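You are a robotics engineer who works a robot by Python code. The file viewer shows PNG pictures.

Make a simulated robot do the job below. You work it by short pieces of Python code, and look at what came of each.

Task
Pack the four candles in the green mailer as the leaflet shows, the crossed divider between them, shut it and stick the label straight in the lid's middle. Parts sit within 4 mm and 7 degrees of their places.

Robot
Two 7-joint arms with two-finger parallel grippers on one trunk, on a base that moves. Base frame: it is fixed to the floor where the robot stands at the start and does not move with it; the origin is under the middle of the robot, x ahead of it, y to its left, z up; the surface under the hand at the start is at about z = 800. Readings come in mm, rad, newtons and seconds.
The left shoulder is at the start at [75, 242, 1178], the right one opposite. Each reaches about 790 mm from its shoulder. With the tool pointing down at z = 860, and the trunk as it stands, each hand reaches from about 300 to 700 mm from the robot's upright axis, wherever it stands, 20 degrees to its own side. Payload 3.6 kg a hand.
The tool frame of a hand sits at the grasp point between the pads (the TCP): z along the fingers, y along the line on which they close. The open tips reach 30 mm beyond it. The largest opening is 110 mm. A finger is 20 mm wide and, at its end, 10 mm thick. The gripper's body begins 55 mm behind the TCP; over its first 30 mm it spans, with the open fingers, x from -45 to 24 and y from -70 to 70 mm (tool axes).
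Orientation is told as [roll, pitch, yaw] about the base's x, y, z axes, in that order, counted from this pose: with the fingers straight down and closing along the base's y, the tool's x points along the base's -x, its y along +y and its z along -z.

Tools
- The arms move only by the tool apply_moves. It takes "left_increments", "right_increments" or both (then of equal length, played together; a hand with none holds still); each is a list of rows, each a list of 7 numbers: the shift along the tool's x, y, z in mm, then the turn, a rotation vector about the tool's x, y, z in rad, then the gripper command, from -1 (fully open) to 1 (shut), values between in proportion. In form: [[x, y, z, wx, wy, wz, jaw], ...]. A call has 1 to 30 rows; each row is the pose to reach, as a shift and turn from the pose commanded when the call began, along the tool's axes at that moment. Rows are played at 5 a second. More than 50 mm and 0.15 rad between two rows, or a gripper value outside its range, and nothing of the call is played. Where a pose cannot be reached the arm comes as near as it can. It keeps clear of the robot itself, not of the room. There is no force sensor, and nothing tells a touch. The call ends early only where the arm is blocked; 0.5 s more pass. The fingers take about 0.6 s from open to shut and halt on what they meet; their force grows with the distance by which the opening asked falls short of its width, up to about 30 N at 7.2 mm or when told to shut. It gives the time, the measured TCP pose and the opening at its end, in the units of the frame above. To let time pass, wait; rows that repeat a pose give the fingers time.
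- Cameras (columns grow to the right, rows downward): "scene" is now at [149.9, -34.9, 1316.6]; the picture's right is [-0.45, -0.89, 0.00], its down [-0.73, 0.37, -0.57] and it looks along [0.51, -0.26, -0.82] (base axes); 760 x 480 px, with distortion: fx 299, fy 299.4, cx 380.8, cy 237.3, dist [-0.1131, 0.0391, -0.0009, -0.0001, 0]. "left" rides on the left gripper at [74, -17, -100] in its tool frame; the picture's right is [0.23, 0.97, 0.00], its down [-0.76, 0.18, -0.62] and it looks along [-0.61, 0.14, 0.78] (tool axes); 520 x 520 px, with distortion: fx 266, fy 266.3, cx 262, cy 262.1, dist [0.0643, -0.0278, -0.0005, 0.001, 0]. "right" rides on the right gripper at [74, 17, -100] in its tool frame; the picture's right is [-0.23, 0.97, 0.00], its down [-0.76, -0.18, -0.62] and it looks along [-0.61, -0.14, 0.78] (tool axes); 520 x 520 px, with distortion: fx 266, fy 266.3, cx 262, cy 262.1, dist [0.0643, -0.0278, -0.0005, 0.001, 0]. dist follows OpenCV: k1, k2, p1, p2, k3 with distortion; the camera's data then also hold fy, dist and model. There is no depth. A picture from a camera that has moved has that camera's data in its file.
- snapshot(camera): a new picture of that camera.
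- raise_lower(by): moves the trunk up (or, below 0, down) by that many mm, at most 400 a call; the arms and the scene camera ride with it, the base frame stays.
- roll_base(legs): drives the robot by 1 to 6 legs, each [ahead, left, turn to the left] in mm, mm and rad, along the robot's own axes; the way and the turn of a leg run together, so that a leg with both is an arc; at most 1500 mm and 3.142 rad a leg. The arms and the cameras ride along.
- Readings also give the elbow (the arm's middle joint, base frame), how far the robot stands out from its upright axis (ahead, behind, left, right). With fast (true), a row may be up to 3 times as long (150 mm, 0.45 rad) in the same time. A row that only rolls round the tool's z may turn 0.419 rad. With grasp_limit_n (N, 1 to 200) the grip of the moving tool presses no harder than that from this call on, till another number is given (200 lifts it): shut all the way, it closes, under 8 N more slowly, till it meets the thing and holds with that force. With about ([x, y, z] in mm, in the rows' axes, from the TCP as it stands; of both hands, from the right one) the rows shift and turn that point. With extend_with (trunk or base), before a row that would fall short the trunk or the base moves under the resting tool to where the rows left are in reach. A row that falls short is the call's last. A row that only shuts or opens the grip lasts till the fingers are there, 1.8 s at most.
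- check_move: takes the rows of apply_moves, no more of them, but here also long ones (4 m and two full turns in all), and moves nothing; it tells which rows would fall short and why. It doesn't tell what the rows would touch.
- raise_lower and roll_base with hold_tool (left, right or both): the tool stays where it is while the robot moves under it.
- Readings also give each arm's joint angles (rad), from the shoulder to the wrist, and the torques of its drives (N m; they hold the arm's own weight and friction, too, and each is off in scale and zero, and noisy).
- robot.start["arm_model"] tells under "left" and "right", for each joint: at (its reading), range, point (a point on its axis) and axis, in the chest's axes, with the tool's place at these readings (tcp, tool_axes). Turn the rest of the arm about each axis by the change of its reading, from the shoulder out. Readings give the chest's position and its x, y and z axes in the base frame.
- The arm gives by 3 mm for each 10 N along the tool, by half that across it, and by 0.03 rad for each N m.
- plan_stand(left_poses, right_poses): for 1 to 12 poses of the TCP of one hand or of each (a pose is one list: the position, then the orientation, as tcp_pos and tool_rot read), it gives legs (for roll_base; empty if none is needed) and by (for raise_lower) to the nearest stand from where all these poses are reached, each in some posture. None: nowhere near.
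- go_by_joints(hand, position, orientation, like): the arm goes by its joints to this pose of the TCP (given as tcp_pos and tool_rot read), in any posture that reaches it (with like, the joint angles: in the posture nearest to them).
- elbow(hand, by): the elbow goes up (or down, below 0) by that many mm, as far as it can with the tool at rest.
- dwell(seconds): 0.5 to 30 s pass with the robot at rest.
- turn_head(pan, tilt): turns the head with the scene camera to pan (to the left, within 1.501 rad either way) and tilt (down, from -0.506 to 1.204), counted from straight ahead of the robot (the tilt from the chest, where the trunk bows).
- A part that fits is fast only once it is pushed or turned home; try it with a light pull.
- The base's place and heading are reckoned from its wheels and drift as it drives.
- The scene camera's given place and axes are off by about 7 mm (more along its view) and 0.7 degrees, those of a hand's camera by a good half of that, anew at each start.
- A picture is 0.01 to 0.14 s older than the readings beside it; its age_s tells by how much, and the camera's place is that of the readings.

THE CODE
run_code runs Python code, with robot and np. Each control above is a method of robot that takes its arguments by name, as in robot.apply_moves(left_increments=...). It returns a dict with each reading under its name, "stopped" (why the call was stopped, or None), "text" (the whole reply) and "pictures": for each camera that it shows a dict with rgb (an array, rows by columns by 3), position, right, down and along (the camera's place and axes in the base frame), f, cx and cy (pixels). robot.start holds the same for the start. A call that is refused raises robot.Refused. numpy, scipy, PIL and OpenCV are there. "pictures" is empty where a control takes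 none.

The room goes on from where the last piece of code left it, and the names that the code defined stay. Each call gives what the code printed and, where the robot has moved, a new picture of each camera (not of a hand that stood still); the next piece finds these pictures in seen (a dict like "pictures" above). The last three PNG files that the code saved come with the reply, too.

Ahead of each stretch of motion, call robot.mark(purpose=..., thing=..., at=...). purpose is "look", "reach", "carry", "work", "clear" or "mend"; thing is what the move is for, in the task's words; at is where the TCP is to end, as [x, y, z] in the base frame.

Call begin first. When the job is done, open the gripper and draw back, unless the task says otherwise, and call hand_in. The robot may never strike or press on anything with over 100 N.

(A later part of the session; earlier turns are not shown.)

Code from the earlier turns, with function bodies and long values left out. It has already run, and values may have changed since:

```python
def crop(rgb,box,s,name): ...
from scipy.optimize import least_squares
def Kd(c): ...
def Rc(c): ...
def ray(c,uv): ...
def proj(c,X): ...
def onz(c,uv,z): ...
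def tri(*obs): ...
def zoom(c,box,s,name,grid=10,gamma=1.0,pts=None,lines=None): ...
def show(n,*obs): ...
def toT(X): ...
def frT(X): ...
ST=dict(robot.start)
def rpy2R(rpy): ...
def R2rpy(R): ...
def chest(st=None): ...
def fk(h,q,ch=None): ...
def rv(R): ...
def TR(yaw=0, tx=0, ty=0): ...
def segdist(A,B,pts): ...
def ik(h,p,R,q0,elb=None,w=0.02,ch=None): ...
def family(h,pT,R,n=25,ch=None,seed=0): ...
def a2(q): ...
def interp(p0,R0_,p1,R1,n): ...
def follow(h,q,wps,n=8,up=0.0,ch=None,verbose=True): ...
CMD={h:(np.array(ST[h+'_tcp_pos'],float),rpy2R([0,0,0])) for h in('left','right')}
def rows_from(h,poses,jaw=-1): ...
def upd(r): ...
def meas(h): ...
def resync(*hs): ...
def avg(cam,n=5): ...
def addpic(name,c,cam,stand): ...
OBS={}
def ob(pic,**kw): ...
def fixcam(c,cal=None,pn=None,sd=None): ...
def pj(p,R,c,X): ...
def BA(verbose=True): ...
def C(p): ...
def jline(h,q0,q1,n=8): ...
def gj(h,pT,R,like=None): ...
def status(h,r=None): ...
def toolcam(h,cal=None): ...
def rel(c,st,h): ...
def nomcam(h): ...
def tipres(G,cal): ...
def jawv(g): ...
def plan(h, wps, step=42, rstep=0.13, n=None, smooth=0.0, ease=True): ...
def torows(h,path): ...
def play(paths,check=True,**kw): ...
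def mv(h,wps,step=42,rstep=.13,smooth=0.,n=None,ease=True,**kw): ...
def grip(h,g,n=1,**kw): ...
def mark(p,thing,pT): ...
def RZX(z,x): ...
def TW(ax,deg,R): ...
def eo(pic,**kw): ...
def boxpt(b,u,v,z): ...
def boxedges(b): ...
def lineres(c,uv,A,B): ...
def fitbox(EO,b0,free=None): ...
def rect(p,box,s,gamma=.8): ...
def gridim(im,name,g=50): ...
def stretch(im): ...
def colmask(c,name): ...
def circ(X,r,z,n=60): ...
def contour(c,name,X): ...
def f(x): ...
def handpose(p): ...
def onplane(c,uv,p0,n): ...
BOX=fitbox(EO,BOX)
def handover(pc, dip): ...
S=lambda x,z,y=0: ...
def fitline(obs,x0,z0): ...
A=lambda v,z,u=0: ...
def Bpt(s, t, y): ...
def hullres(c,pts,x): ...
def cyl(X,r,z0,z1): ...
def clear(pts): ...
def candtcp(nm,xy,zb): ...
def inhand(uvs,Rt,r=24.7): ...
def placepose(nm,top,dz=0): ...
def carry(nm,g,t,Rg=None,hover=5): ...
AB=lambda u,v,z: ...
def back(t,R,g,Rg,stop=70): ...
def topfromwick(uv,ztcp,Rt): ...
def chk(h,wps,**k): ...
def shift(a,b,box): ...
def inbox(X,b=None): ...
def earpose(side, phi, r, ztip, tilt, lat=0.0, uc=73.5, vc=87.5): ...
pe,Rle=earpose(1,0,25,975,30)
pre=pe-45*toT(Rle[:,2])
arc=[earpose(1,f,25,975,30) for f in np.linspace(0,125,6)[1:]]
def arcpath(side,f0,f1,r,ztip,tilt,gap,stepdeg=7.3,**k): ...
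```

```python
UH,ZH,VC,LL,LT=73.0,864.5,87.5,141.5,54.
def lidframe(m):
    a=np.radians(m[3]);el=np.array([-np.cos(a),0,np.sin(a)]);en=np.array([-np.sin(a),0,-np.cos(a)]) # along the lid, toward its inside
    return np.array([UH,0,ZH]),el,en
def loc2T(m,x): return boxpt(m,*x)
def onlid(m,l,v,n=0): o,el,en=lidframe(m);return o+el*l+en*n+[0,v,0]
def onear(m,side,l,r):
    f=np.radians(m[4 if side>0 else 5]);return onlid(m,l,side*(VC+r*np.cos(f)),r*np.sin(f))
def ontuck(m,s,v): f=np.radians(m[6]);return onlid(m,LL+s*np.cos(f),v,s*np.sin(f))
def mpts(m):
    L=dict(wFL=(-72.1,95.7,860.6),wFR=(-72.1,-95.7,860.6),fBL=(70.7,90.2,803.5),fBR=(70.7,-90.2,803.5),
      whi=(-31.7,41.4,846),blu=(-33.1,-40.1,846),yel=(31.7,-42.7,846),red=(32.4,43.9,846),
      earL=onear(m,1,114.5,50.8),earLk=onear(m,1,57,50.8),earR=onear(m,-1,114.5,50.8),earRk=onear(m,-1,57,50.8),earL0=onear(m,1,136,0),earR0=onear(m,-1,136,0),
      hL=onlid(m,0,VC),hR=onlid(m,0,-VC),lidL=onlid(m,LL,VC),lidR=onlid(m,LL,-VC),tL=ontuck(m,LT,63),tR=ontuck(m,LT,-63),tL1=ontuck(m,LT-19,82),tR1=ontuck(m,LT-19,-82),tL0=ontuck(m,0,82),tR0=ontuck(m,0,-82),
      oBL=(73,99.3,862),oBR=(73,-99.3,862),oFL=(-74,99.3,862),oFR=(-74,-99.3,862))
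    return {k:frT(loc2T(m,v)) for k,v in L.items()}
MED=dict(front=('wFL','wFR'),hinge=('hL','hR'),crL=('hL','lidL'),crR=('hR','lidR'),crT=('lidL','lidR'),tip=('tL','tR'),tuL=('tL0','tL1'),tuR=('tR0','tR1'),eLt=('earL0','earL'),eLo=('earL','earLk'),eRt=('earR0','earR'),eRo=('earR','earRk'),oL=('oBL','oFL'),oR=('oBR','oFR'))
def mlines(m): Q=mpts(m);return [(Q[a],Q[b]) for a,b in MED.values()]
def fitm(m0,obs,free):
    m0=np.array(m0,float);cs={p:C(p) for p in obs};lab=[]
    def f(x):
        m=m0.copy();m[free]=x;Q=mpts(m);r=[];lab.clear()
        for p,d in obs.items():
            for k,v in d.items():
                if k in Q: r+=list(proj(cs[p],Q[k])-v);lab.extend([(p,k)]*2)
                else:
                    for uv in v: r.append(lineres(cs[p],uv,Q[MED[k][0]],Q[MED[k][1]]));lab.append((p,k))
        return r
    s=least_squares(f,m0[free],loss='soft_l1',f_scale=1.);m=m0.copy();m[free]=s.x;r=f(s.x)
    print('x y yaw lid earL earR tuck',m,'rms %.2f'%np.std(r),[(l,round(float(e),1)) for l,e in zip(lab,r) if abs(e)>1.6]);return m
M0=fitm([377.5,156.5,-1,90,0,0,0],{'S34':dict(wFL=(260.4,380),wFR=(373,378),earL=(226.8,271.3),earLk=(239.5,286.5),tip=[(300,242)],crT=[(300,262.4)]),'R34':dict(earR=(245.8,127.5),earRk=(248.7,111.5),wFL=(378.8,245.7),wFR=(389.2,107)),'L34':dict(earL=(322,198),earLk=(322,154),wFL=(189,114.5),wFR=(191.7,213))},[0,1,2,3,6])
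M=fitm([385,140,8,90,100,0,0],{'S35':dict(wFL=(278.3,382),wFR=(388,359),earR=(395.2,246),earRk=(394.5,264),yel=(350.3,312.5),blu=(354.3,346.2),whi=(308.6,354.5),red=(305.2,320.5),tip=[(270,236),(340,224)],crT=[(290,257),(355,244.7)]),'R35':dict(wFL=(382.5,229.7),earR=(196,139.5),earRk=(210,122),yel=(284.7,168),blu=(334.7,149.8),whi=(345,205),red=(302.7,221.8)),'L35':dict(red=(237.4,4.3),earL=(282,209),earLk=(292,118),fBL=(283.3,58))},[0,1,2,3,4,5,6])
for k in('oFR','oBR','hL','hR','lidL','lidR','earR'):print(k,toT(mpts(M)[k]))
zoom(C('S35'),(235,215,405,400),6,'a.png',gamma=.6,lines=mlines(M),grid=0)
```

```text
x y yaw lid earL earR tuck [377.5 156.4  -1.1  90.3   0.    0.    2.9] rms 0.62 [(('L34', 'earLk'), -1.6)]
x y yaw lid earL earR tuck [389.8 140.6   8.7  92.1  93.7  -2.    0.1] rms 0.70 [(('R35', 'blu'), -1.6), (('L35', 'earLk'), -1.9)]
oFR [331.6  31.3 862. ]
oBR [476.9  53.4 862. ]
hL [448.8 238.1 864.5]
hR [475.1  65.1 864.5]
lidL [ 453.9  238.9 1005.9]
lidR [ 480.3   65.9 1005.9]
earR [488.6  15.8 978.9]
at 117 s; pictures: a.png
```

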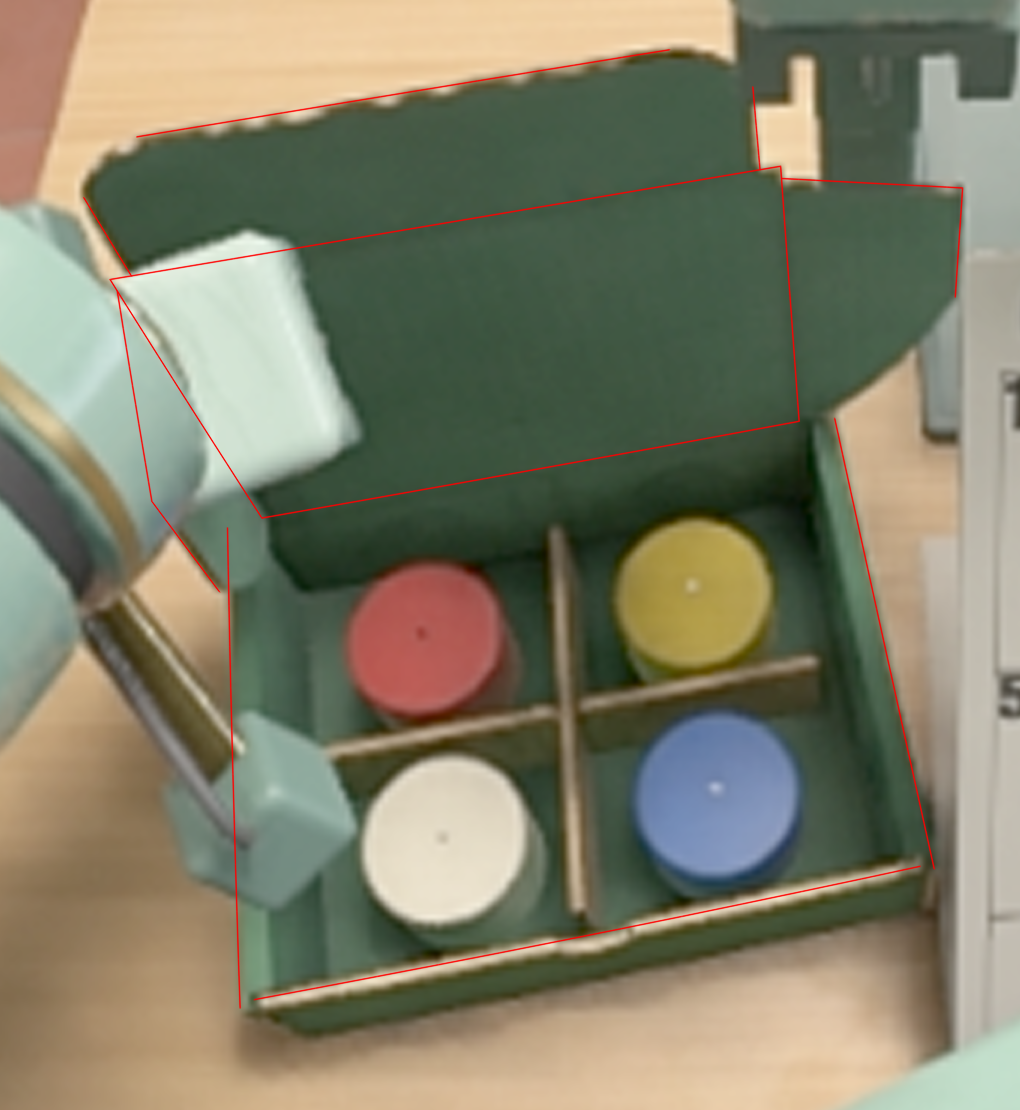

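```python
r=play({'left':[(CMD['left'][0],CMD['left'][1],g) for g in(20,40,58,58)]},check=False)
addpic('S36',avg('scene',4),'scene',1);addpic('L36',avg('left',4),'left',1);addpic('R36',avg('right',4),'right',1)
zoom(C('L36'),(170,0,410,260),5,'a.png',gamma=.5,lines=mlines(M))
zoom(C('R36'),(170,90,400,320),5,'b.png',gamma=.6,lines=mlines(M))
```

```text
left t 118.1 tcp [ 413.9  228.8 1000.8] err [-1.   0.4 -0.2] [-0.9  2.4 -6.4] gap 57.9 
   q [ 1.24  0.38 -1.54  2.25  1.48 -2.26  2.51] elb [ 258.1  475.9 1134.8] [467, 391, 223, 202, 113] chest [133.8, 0.6, 1259.2] STOP: None
at 118 s; pictures: scene, left, a.png, b.png
```

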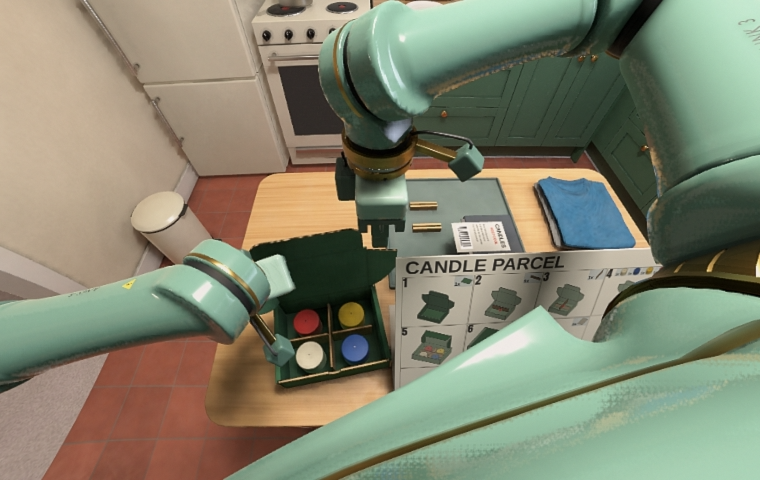

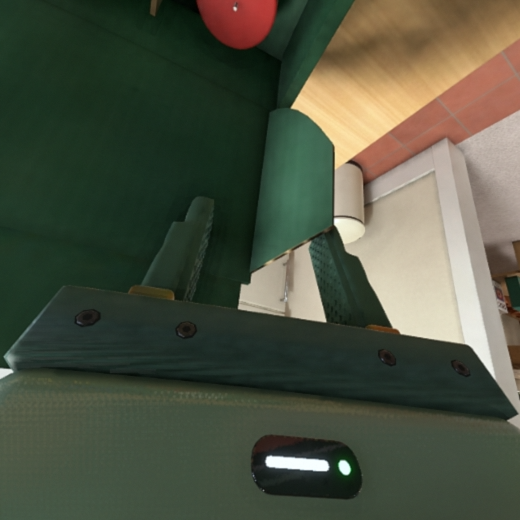

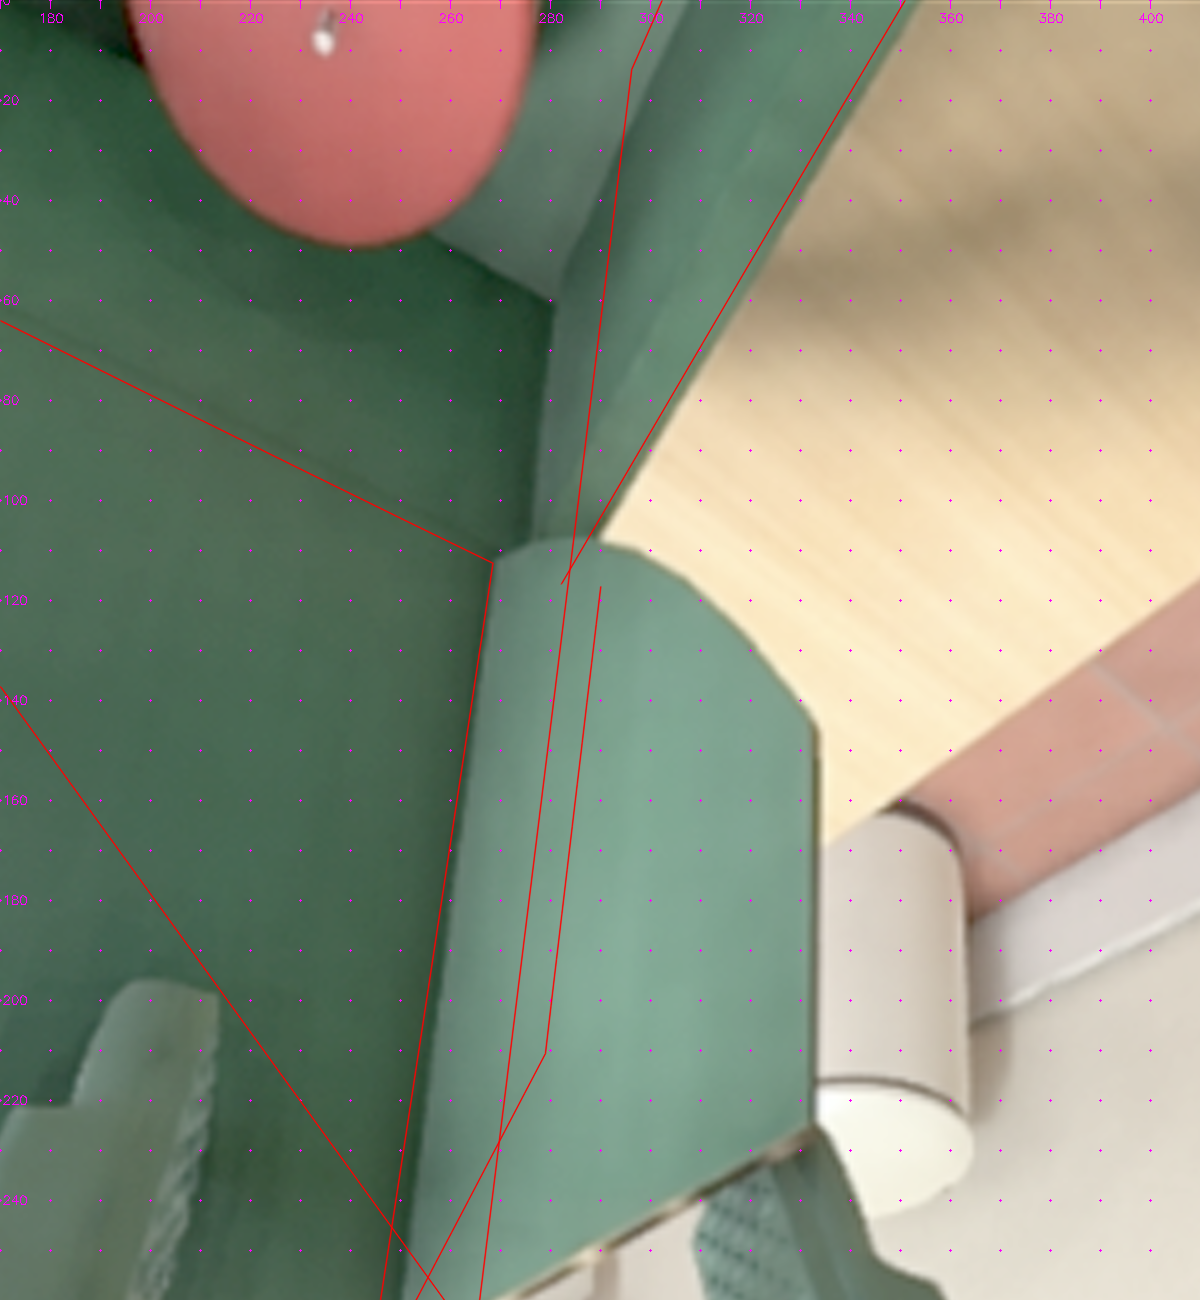

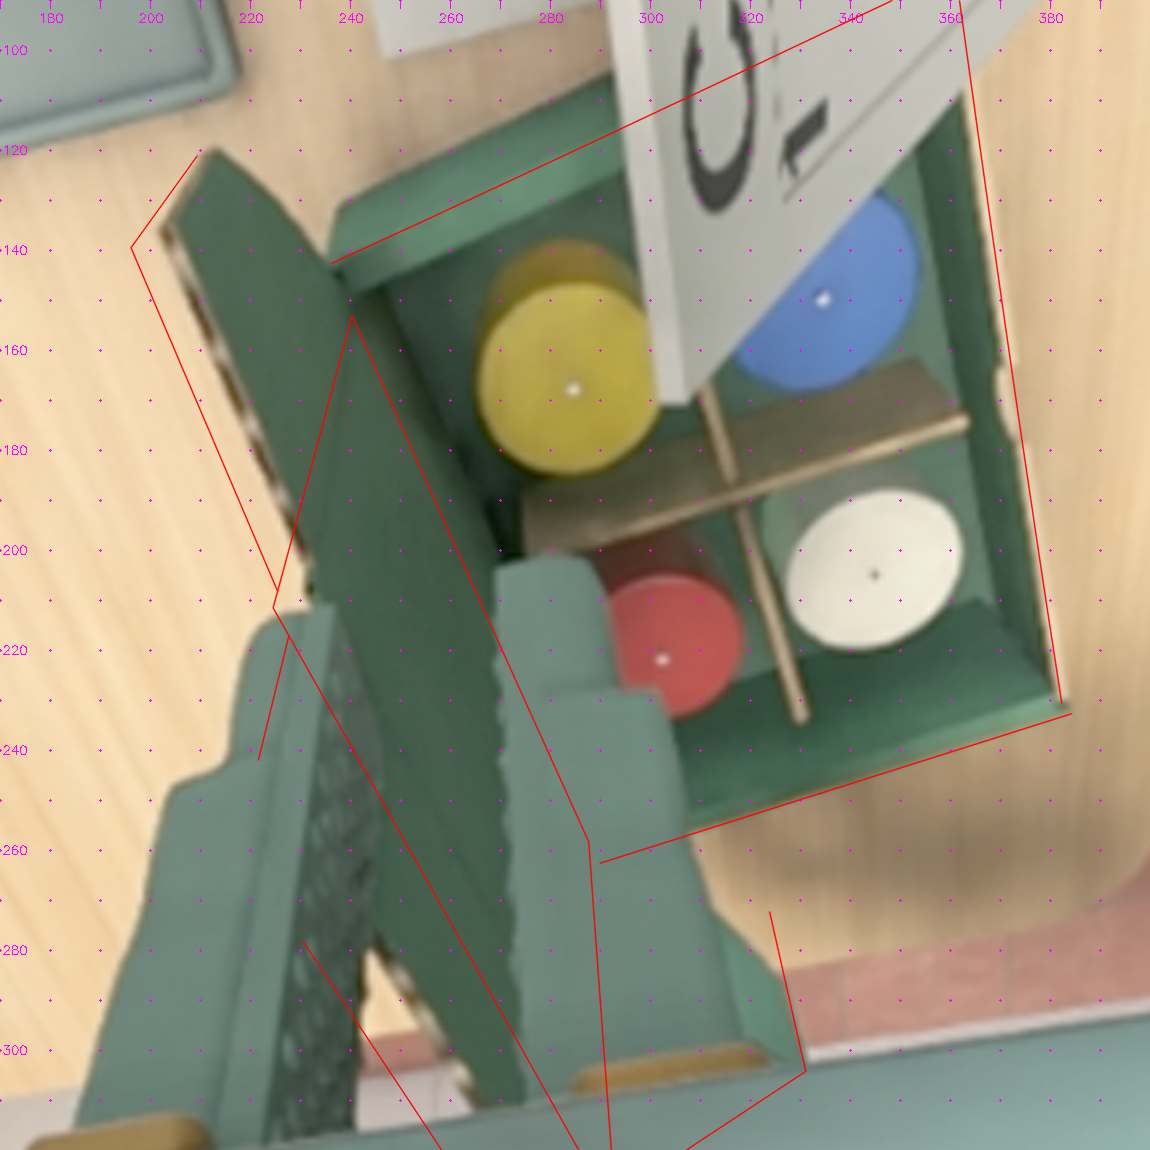

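```python
M=fitm(M,{'R36':dict(wFL=(382.5,229.7),earR=(202.5,135.5),earRk=(212,119.7),yel=(284.7,168),blu=(334.5,149.8),whi=(345,205),red=(302.5,221.8),earLk=(312.5,272)),'L36':dict(red=(234.6,8.3),earL=(333,226),earLk=(333.2,145),fBL=(280.7,61.3))},[0,1,2,3,4,5])
pL,RL=handpose('L36');Q=mpts(M)
for k in('earL','earL0','earLk'):print(k,RL.T@(Q[k]-pL))
print(ST['left_joint torques'])
zoom(C('L36'),(270,190,380,290),10,'a.png',gamma=.6,lines=mlines(M)[8:10])
zoom(C('S36'),(200,230,320,340),9,'b.png',gamma=.6)
```

```text
x y yaw lid earL earR tuck [389.9 140.9   8.2  88.1  54.7  -4.9   0.1] rms 4.01 [(('R36', 'wFL'), 1.6), (('R36', 'earLk'), 12.3), (('R36', 'earLk'), 15.6), (('L36', 'red'), -2.0), (('L36', 'fBL'), -1.8)]
earL [13.2 33.9 19.3]
earL0 [-27.   -3.7  16. ]
earLk [40.1 33.6 70.1]
[16.55, -0.33, 4.88, 1.98, -0.56, -0.28, 0.05]
at 118 s; pictures: a.png, b.png
```

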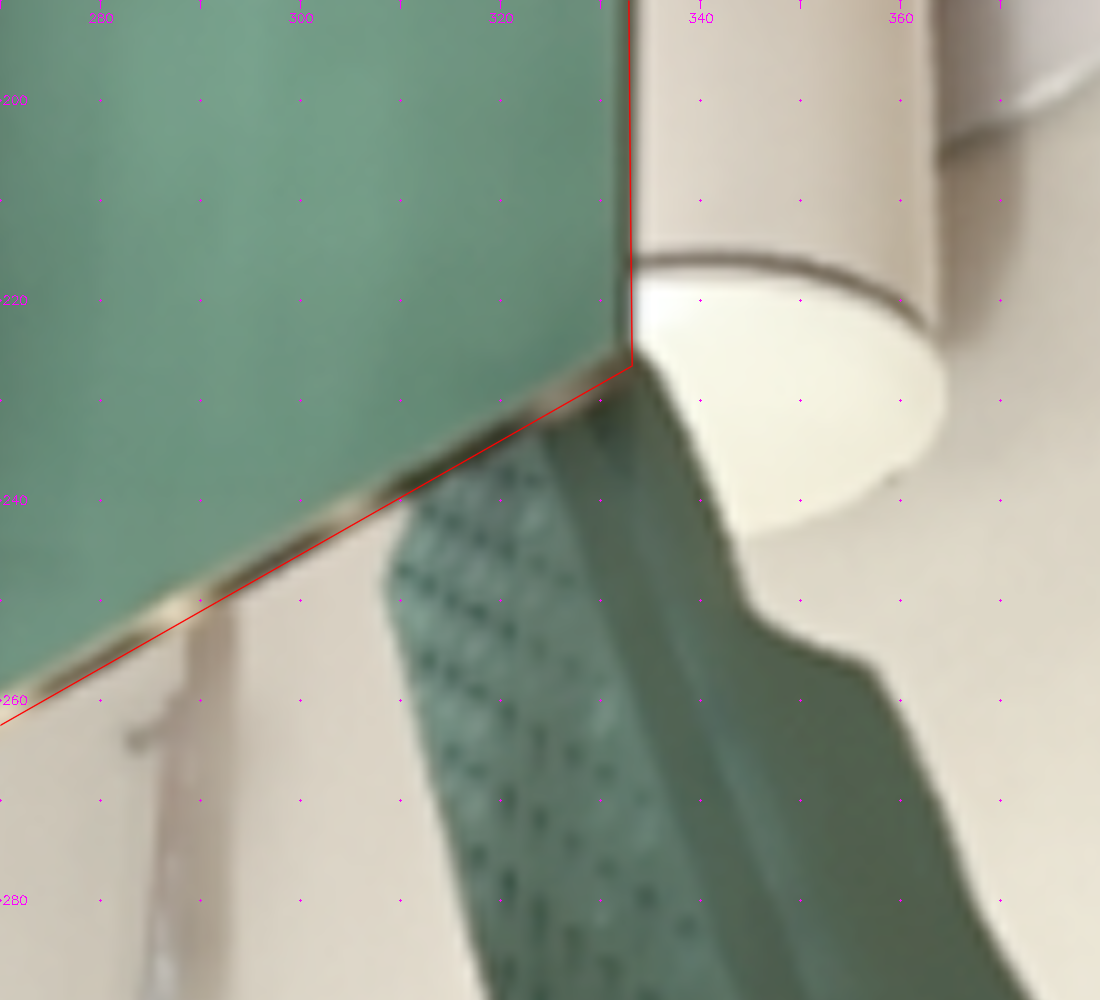

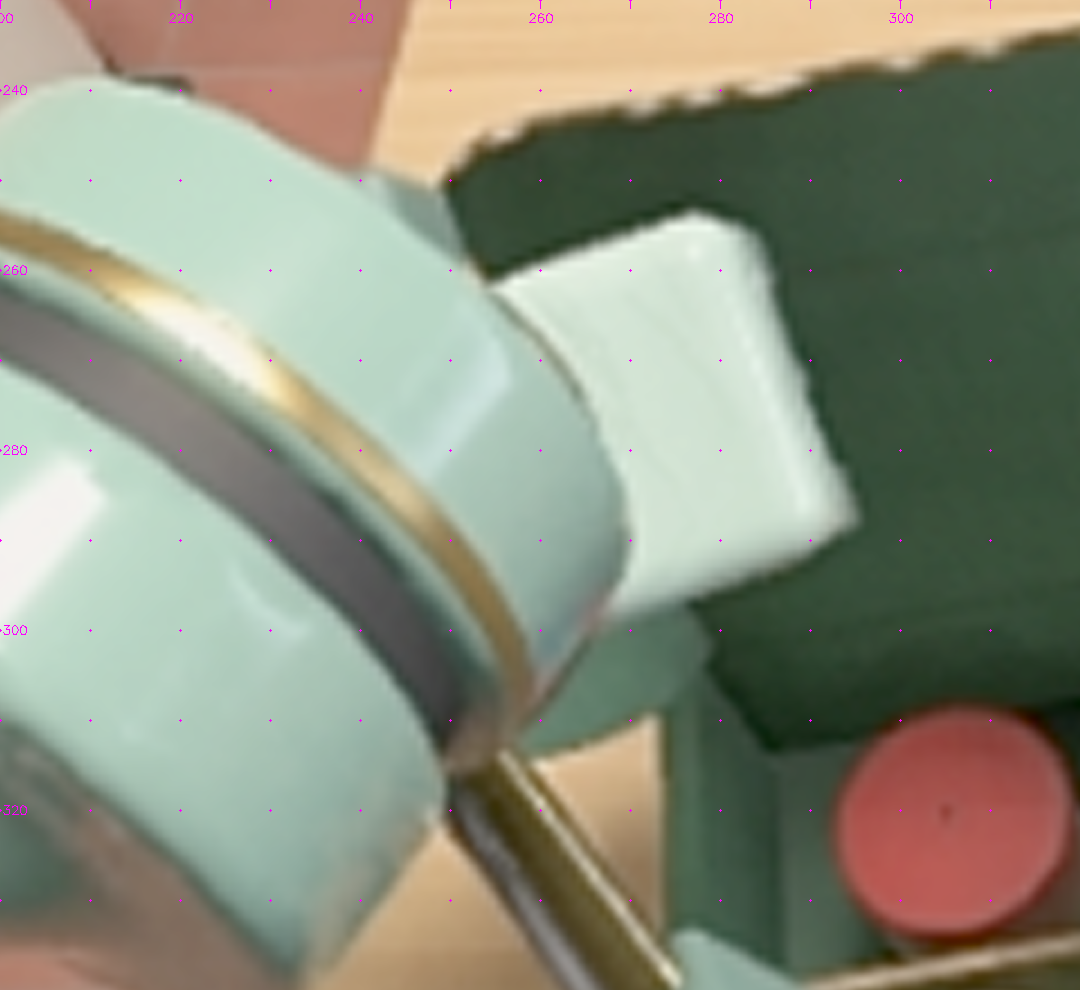

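```python
M=fitm(M,{'R36':dict(wFL=(382.5,229.7),earR=(202.5,135.5),earRk=(212,119.7),yel=(284.7,168),blu=(334.5,149.8),whi=(345,205),red=(302.5,221.8)),'L36':dict(red=(234.6,8.3),earL=(333,226),earLk=(333.2,145),fBL=(280.7,61.3))},[0,1,2,3,4,5])
def setbox(m): BOX[:3]=m[:3]
setbox(M)
p0,R0_=CMD['left'];pe,Re_=earpose(1,102.5,27,975,30);print(toT(p0),pe,rv(R0_.T@Re_)*57.3)
fs=np.linspace(102.5,50,9)[1:];gs_=np.linspace(58,18,9)[1:]
path=[(frT(earpose(1,f,27,975,30)[0]),earpose(1,f,27,975,30)[1],g) for f,g in zip(fs,gs_)]
mark('work','left side flap of the lid',toT(path[-1][0]))
r=play({'left':path})
addpic('S37',avg('scene',4),'scene',1);addpic('L37',avg('left',4),'left',1);addpic('R37',avg('right',4),'right',1)
zoom(C('L37'),(150,0,390,260),5,'a.png',gamma=.5,lines=mlines(M))
```

```text
x y yaw lid earL earR tuck [389.9 140.8   8.3  88.2  54.6  -4.3   0.1] rms 0.87 [(('L36', 'red'), -2.2)]
[ 414.9  228.5 1001. ] [ 410.7  223.1 1001. ] [ 0.2 -0.   0.3]
left t 120.3 tcp [ 413.5  260.4 1000.7] err [-0.7  0.3 -0.3] [ 1.5 -2.6 -0.5] gap 18.4 
   q [ 1.15  0.74 -1.37  2.28  1.35 -1.46  0.95] elb [ 166.4  547.2 1139.6] [500, 497, 318, 285, 125] chest [133.7, 0.5, 1259.2] STOP: None
at 120 s; pictures: scene, left, a.png
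```

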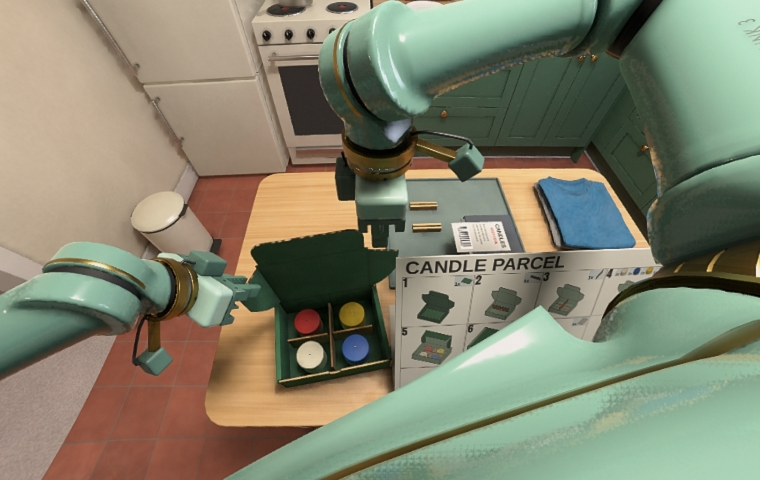

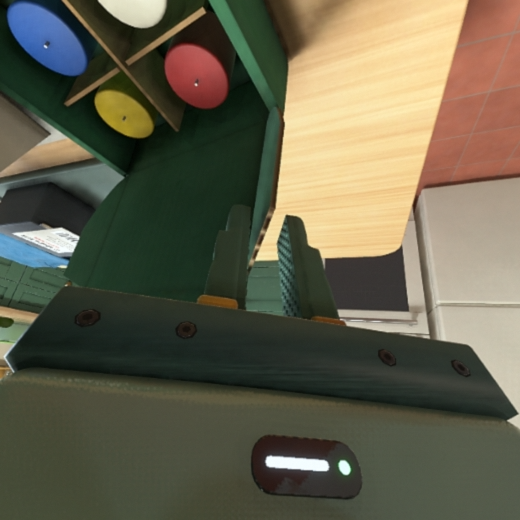

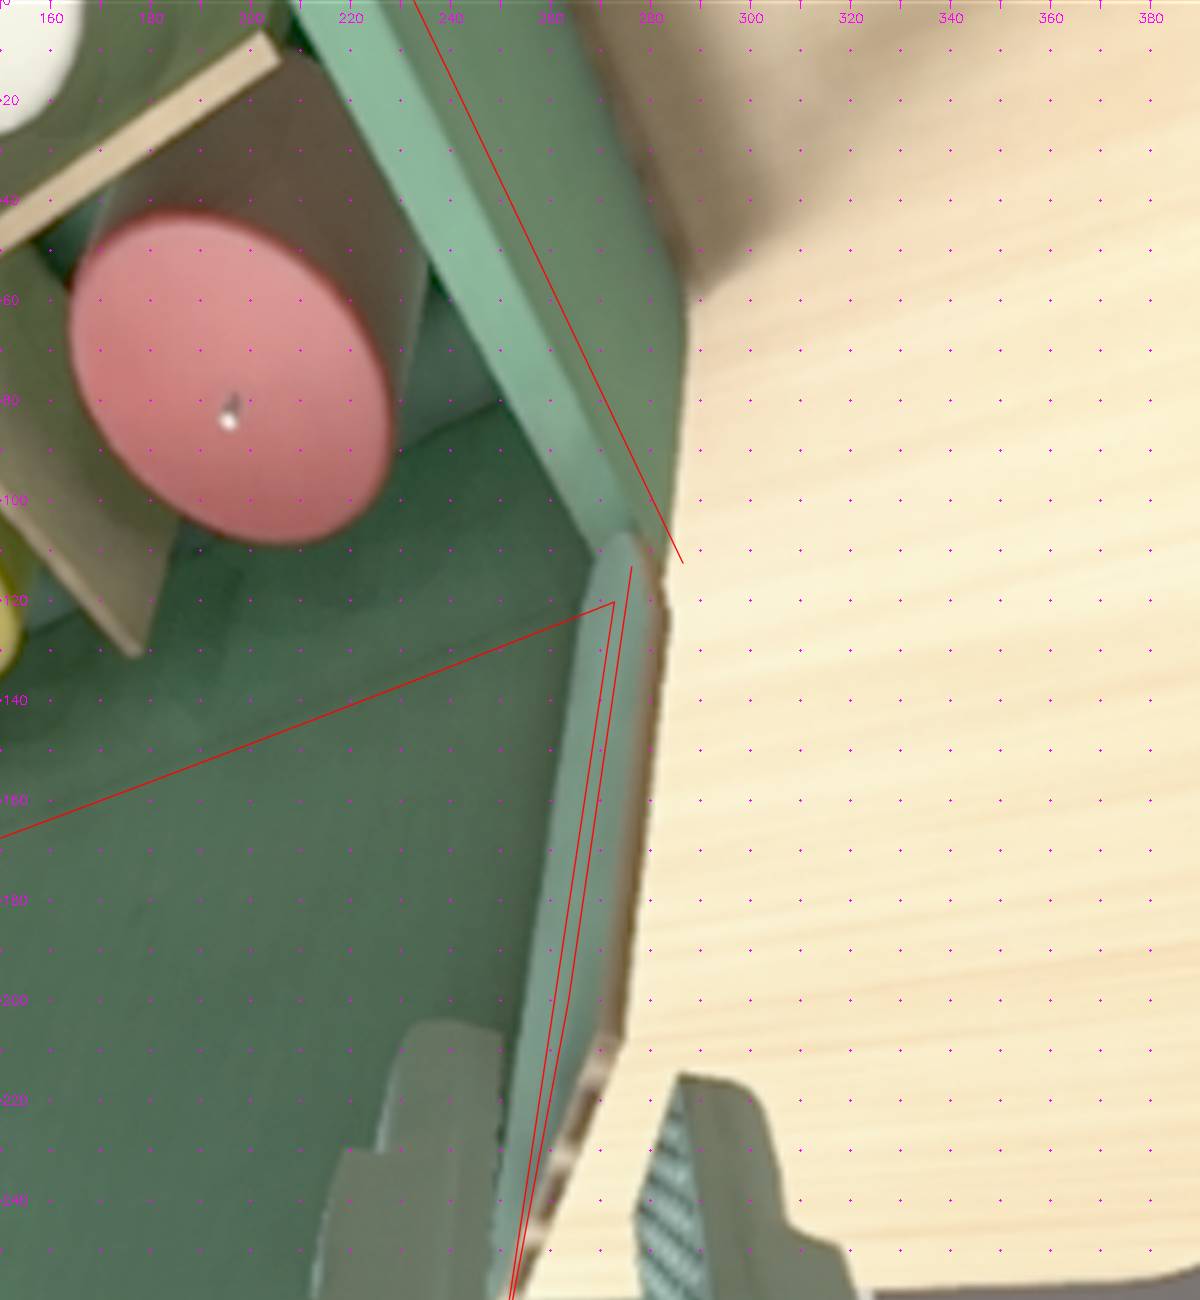

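```python
import inspect, time
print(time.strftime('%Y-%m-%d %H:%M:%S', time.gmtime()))
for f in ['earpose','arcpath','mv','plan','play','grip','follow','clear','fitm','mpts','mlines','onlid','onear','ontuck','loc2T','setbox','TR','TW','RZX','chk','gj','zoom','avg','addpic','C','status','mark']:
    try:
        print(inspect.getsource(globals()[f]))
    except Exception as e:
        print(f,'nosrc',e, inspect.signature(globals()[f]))
status()
print(M,BOX)
```

```text
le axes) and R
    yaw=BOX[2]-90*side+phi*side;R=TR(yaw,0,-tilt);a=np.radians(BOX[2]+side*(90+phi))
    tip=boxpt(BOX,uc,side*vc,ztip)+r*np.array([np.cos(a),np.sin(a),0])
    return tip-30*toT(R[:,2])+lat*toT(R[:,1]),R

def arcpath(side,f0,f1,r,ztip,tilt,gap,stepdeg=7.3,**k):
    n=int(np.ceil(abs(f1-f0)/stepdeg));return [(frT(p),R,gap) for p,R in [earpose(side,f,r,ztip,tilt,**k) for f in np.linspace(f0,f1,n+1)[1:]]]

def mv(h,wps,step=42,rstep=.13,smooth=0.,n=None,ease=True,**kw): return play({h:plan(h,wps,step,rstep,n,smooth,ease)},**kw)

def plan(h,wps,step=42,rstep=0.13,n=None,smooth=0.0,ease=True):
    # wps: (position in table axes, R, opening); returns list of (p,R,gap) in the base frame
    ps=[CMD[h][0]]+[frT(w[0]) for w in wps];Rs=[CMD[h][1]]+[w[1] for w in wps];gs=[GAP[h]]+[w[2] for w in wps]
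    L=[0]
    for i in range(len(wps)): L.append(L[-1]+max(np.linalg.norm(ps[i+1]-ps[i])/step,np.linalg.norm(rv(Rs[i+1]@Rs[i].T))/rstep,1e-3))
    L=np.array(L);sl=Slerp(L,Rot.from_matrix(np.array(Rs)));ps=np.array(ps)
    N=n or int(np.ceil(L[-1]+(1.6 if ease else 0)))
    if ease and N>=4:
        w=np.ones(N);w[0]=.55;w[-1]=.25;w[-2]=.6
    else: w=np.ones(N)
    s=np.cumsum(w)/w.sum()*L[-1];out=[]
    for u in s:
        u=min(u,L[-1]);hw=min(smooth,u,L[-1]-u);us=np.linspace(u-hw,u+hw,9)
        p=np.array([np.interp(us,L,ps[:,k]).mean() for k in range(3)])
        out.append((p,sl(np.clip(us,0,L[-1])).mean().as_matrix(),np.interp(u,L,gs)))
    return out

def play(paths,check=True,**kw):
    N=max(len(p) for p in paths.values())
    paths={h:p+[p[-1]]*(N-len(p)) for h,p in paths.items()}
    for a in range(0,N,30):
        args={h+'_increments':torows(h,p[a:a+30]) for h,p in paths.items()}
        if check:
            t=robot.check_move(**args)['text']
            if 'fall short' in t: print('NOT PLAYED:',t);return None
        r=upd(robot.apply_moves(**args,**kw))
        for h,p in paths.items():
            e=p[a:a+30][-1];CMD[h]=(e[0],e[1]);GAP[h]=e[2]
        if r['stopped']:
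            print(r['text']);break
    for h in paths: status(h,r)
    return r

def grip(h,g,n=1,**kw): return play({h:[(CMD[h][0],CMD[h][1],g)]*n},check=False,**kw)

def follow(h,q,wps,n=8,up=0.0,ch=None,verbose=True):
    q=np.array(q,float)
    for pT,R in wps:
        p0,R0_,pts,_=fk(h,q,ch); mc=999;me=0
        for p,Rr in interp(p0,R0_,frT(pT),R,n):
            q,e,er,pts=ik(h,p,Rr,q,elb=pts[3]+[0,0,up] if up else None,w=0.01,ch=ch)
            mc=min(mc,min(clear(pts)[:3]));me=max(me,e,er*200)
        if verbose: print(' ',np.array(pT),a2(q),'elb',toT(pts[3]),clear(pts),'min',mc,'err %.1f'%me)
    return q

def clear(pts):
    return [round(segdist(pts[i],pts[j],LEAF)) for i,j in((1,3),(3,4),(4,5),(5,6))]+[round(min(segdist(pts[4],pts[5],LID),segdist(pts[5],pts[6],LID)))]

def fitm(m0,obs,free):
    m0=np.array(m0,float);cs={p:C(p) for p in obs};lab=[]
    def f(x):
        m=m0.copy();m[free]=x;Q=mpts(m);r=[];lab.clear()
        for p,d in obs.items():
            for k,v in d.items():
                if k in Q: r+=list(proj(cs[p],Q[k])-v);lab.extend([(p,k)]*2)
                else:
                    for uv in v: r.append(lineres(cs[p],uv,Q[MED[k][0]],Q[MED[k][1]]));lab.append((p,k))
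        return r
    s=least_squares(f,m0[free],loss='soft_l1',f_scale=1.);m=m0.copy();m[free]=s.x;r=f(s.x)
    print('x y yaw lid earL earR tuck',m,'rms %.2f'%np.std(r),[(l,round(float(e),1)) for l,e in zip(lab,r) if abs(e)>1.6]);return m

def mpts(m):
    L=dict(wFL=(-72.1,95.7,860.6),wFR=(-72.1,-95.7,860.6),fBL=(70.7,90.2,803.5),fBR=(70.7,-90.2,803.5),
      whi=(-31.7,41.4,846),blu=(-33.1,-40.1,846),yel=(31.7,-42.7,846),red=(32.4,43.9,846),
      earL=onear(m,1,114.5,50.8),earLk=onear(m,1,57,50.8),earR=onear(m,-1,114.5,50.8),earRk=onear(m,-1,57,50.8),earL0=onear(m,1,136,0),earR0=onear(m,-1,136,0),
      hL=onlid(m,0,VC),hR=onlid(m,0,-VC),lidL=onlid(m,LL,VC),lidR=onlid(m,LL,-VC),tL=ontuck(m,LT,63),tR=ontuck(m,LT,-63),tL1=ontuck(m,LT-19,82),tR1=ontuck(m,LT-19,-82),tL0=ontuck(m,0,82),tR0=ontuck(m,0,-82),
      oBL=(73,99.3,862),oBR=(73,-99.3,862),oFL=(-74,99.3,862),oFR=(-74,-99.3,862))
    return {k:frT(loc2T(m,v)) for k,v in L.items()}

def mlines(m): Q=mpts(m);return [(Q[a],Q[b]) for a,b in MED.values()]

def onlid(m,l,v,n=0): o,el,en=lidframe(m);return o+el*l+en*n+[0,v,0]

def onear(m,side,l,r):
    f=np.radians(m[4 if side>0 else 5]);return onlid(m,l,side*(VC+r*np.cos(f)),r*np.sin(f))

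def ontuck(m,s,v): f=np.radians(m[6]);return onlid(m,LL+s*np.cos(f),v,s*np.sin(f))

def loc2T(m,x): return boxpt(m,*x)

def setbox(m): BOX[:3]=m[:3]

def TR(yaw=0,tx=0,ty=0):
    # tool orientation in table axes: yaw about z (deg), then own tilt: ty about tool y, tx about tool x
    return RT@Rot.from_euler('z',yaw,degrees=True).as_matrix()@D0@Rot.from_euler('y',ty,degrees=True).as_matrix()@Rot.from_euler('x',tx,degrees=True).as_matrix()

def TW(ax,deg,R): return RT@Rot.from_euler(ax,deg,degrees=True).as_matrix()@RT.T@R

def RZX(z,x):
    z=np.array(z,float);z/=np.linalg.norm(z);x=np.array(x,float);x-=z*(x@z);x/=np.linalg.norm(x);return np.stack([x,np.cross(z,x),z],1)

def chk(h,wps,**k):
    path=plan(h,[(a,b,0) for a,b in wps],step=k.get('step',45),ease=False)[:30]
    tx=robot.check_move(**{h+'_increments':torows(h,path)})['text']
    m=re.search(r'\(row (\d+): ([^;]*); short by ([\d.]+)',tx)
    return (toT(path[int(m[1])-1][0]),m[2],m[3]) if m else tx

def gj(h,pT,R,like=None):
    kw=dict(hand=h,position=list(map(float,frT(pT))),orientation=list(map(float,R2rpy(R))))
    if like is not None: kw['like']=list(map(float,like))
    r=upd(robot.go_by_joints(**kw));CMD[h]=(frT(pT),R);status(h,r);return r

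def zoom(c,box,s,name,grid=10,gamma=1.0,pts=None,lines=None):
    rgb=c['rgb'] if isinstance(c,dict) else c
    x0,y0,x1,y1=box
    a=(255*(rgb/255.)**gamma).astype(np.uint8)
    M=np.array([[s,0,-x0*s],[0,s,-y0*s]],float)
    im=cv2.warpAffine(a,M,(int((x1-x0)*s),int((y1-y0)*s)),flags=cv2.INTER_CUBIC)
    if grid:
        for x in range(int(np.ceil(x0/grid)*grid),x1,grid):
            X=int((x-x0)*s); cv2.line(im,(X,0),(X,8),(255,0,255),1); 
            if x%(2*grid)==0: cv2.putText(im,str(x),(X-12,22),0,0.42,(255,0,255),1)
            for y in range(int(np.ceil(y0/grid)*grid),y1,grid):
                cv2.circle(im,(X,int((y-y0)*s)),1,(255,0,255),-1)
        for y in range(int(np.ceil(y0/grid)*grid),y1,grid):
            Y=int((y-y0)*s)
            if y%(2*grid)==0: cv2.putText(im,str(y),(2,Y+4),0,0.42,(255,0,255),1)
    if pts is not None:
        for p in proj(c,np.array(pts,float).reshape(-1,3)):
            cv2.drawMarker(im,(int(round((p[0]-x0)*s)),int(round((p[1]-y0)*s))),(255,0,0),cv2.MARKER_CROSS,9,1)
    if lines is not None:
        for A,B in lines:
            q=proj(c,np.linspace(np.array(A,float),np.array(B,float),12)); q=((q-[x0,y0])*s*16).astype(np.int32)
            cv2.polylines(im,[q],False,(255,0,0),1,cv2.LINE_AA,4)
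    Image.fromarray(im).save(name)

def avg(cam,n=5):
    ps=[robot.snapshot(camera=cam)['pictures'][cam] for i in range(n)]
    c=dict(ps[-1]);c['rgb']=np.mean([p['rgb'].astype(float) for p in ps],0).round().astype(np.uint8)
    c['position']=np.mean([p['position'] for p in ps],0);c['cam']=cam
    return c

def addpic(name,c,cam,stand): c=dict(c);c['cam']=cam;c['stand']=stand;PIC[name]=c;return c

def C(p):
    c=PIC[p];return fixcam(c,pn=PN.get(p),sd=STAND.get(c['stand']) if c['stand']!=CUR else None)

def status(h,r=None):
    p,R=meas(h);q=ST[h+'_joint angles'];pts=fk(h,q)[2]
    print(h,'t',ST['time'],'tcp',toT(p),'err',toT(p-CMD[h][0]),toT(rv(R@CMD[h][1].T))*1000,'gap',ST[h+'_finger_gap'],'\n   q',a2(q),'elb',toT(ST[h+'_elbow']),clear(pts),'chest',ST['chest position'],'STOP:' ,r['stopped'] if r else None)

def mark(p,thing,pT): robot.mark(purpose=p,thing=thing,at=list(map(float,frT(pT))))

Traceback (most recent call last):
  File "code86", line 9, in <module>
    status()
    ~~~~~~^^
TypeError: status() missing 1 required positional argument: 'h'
at 120 s; pictures: none, as the robot has not moved
```

```python
status('left');status('right');print(M,BOX)
cs=avg('scene');cl=avg('left');cr=avg('right')
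addpic('S38',cs,'scene',1);addpic('L38',cl,'left',1);addpic('R38',cr,'right',1)
zoom(C('S38'),(0,0,760,480),1.6,'s.png',grid=0)
zoom(C('L38'),(0,0,520,520),1.8,'l.png',grid=0)
zoom(C('R38'),(0,0,520,520),1.8,'r.png',grid=0)
```

```text
left t 120.3 tcp [ 413.5  260.4 1000.7] err [-0.7  0.3 -0.3] [ 1.5 -2.6 -0.5] gap 18.4 
   q [ 1.15  0.74 -1.37  2.28  1.35 -1.46  0.95] elb [ 166.4  547.2 1139.6] [500, 497, 318, 285, 125] chest [133.7, 0.5, 1259.2] STOP: None
right t 120.3 tcp [ 444.4   44.3 1101.5] err [-0.6 -1.7  1.5] [-0.  -1.  -1.1] gap 15.9 
   q [ 1.89  0.72 -1.68  2.33  2.27 -1.79  1.01] elb [ 538.5 -226.9 1313.2] [229, 273, 236, 181, 180] chest [133.7, 0.5, 1259.2] STOP: None
[389.9 140.8   8.3  88.2  54.6  -4.3   0.1] [389.9 140.8   8.3 141.4 180.5 803.6 861.8   9.1 865.2]
at 120 s; pictures: s.png, l.png, r.png
```

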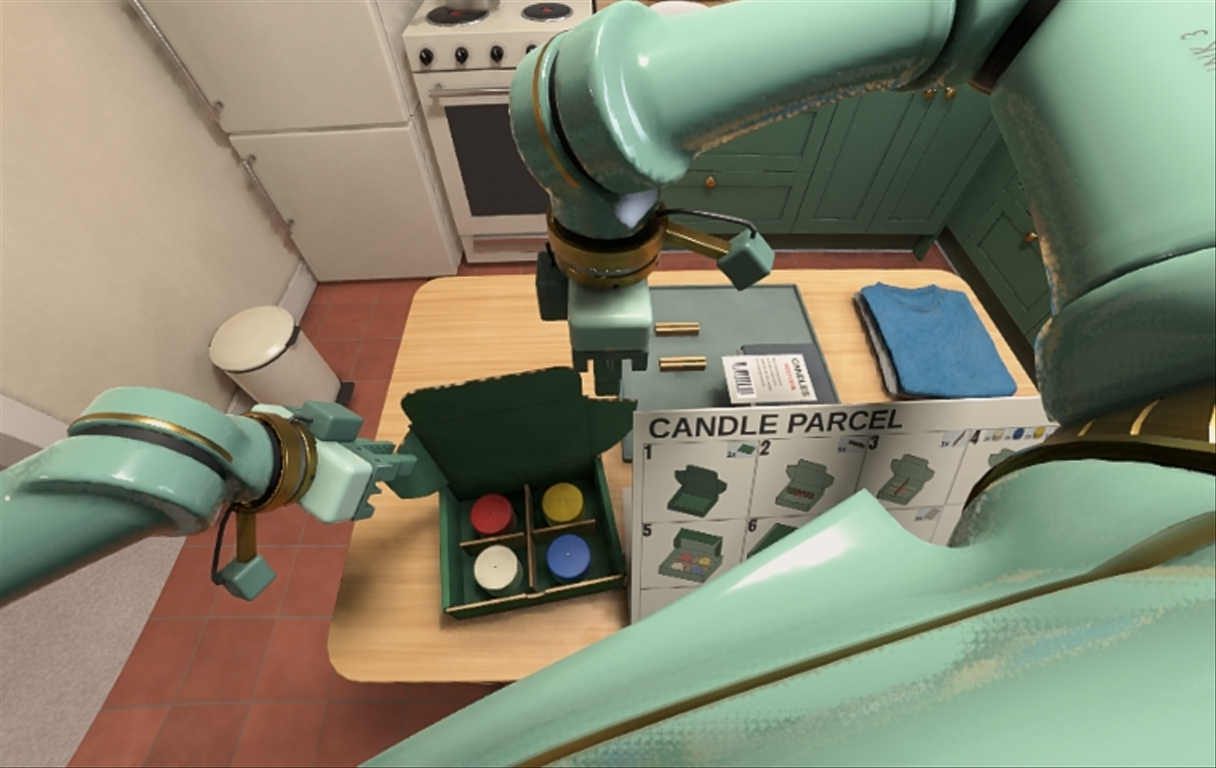

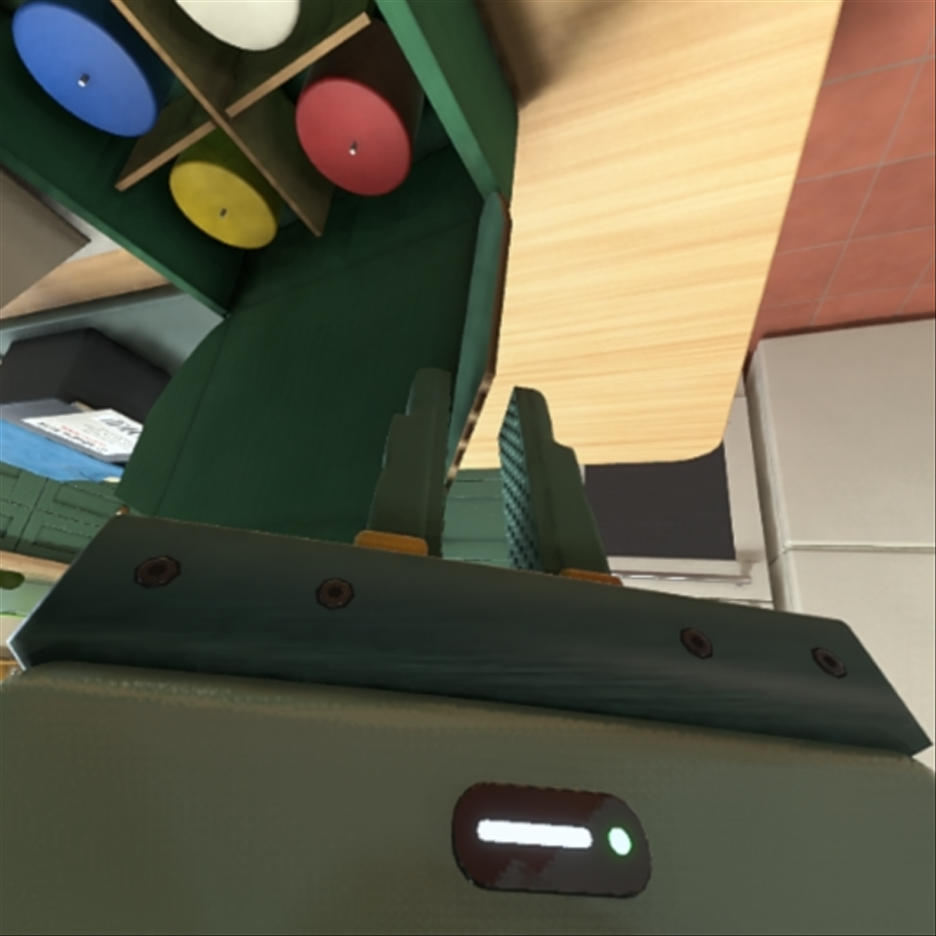

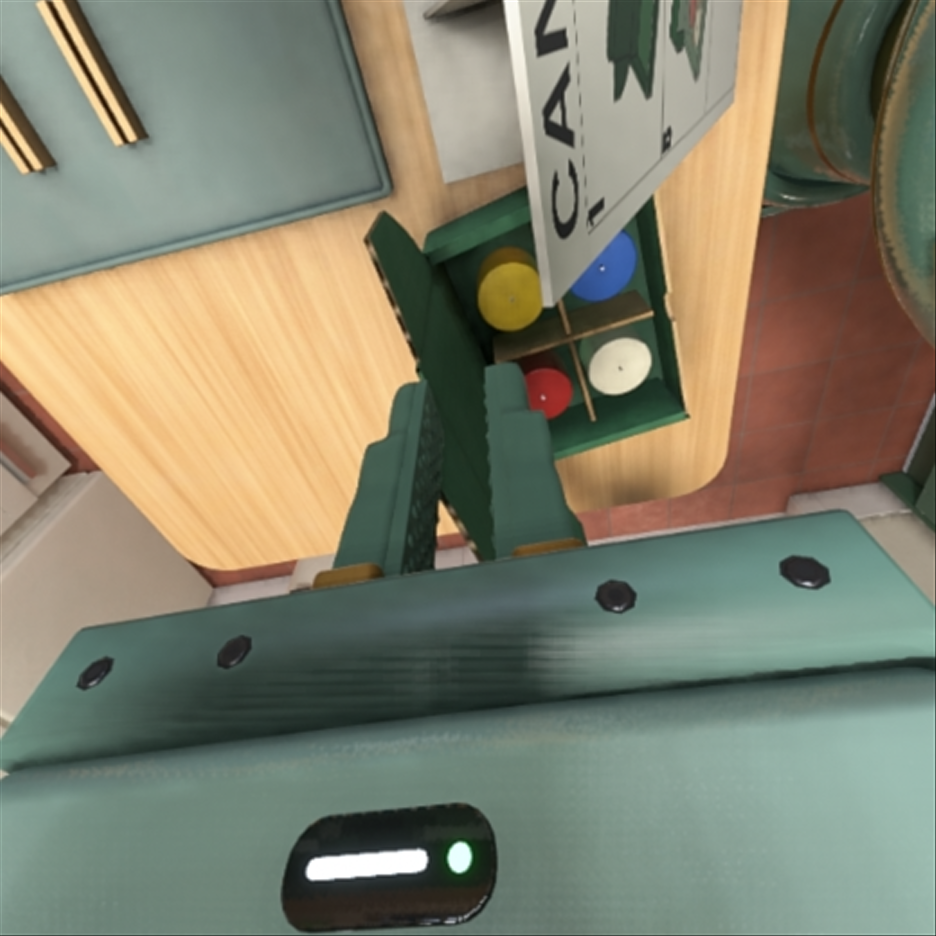

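```python
M=np.array(M,float)
M2=fitm(M,{'L38':dict(earL=(272,208),earLk=(282,121),red=(195.7,84))},[4])
print(MED)
zoom(C('S38'),(230,210,430,400),5.5,'s.png',grid=10,gamma=0.6,lines=mlines(M2))
zoom(C('L38'),(40,0,340,300),3.5,'l.png',grid=10,gamma=0.6,lines=mlines(M2))
zoom(C('R38'),(180,80,420,320),4,'r.png',grid=10,gamma=0.6,lines=mlines(M2))
```

```text
x y yaw lid earL earR tuck [389.9 140.8   8.3  88.2  50.2  -4.3   0.1] rms 4.56 [(('L38', 'earL'), -6.2), (('L38', 'earLk'), -6.2), (('L38', 'red'), 6.5), (('L38', 'red'), -4.4)]
{'front': ('wFL', 'wFR'), 'hinge': ('hL', 'hR'), 'crL': ('hL', 'lidL'), 'crR': ('hR', 'lidR'), 'crT': ('lidL', 'lidR'), 'tip': ('tL', 'tR'), 'tuL': ('tL0', 'tL1'), 'tuR': ('tR0', 'tR1'), 'eLt': ('earL0', 'earL'), 'eLo': ('earL', 'earLk'), 'eRt': ('earR0', 'earR'), 'eRo': ('earR', 'earRk'), 'oL': ('oBL', 'oFL'), 'oR': ('oBR', 'oFR')}
at 120 s; pictures: s.png, l.png, r.png
```

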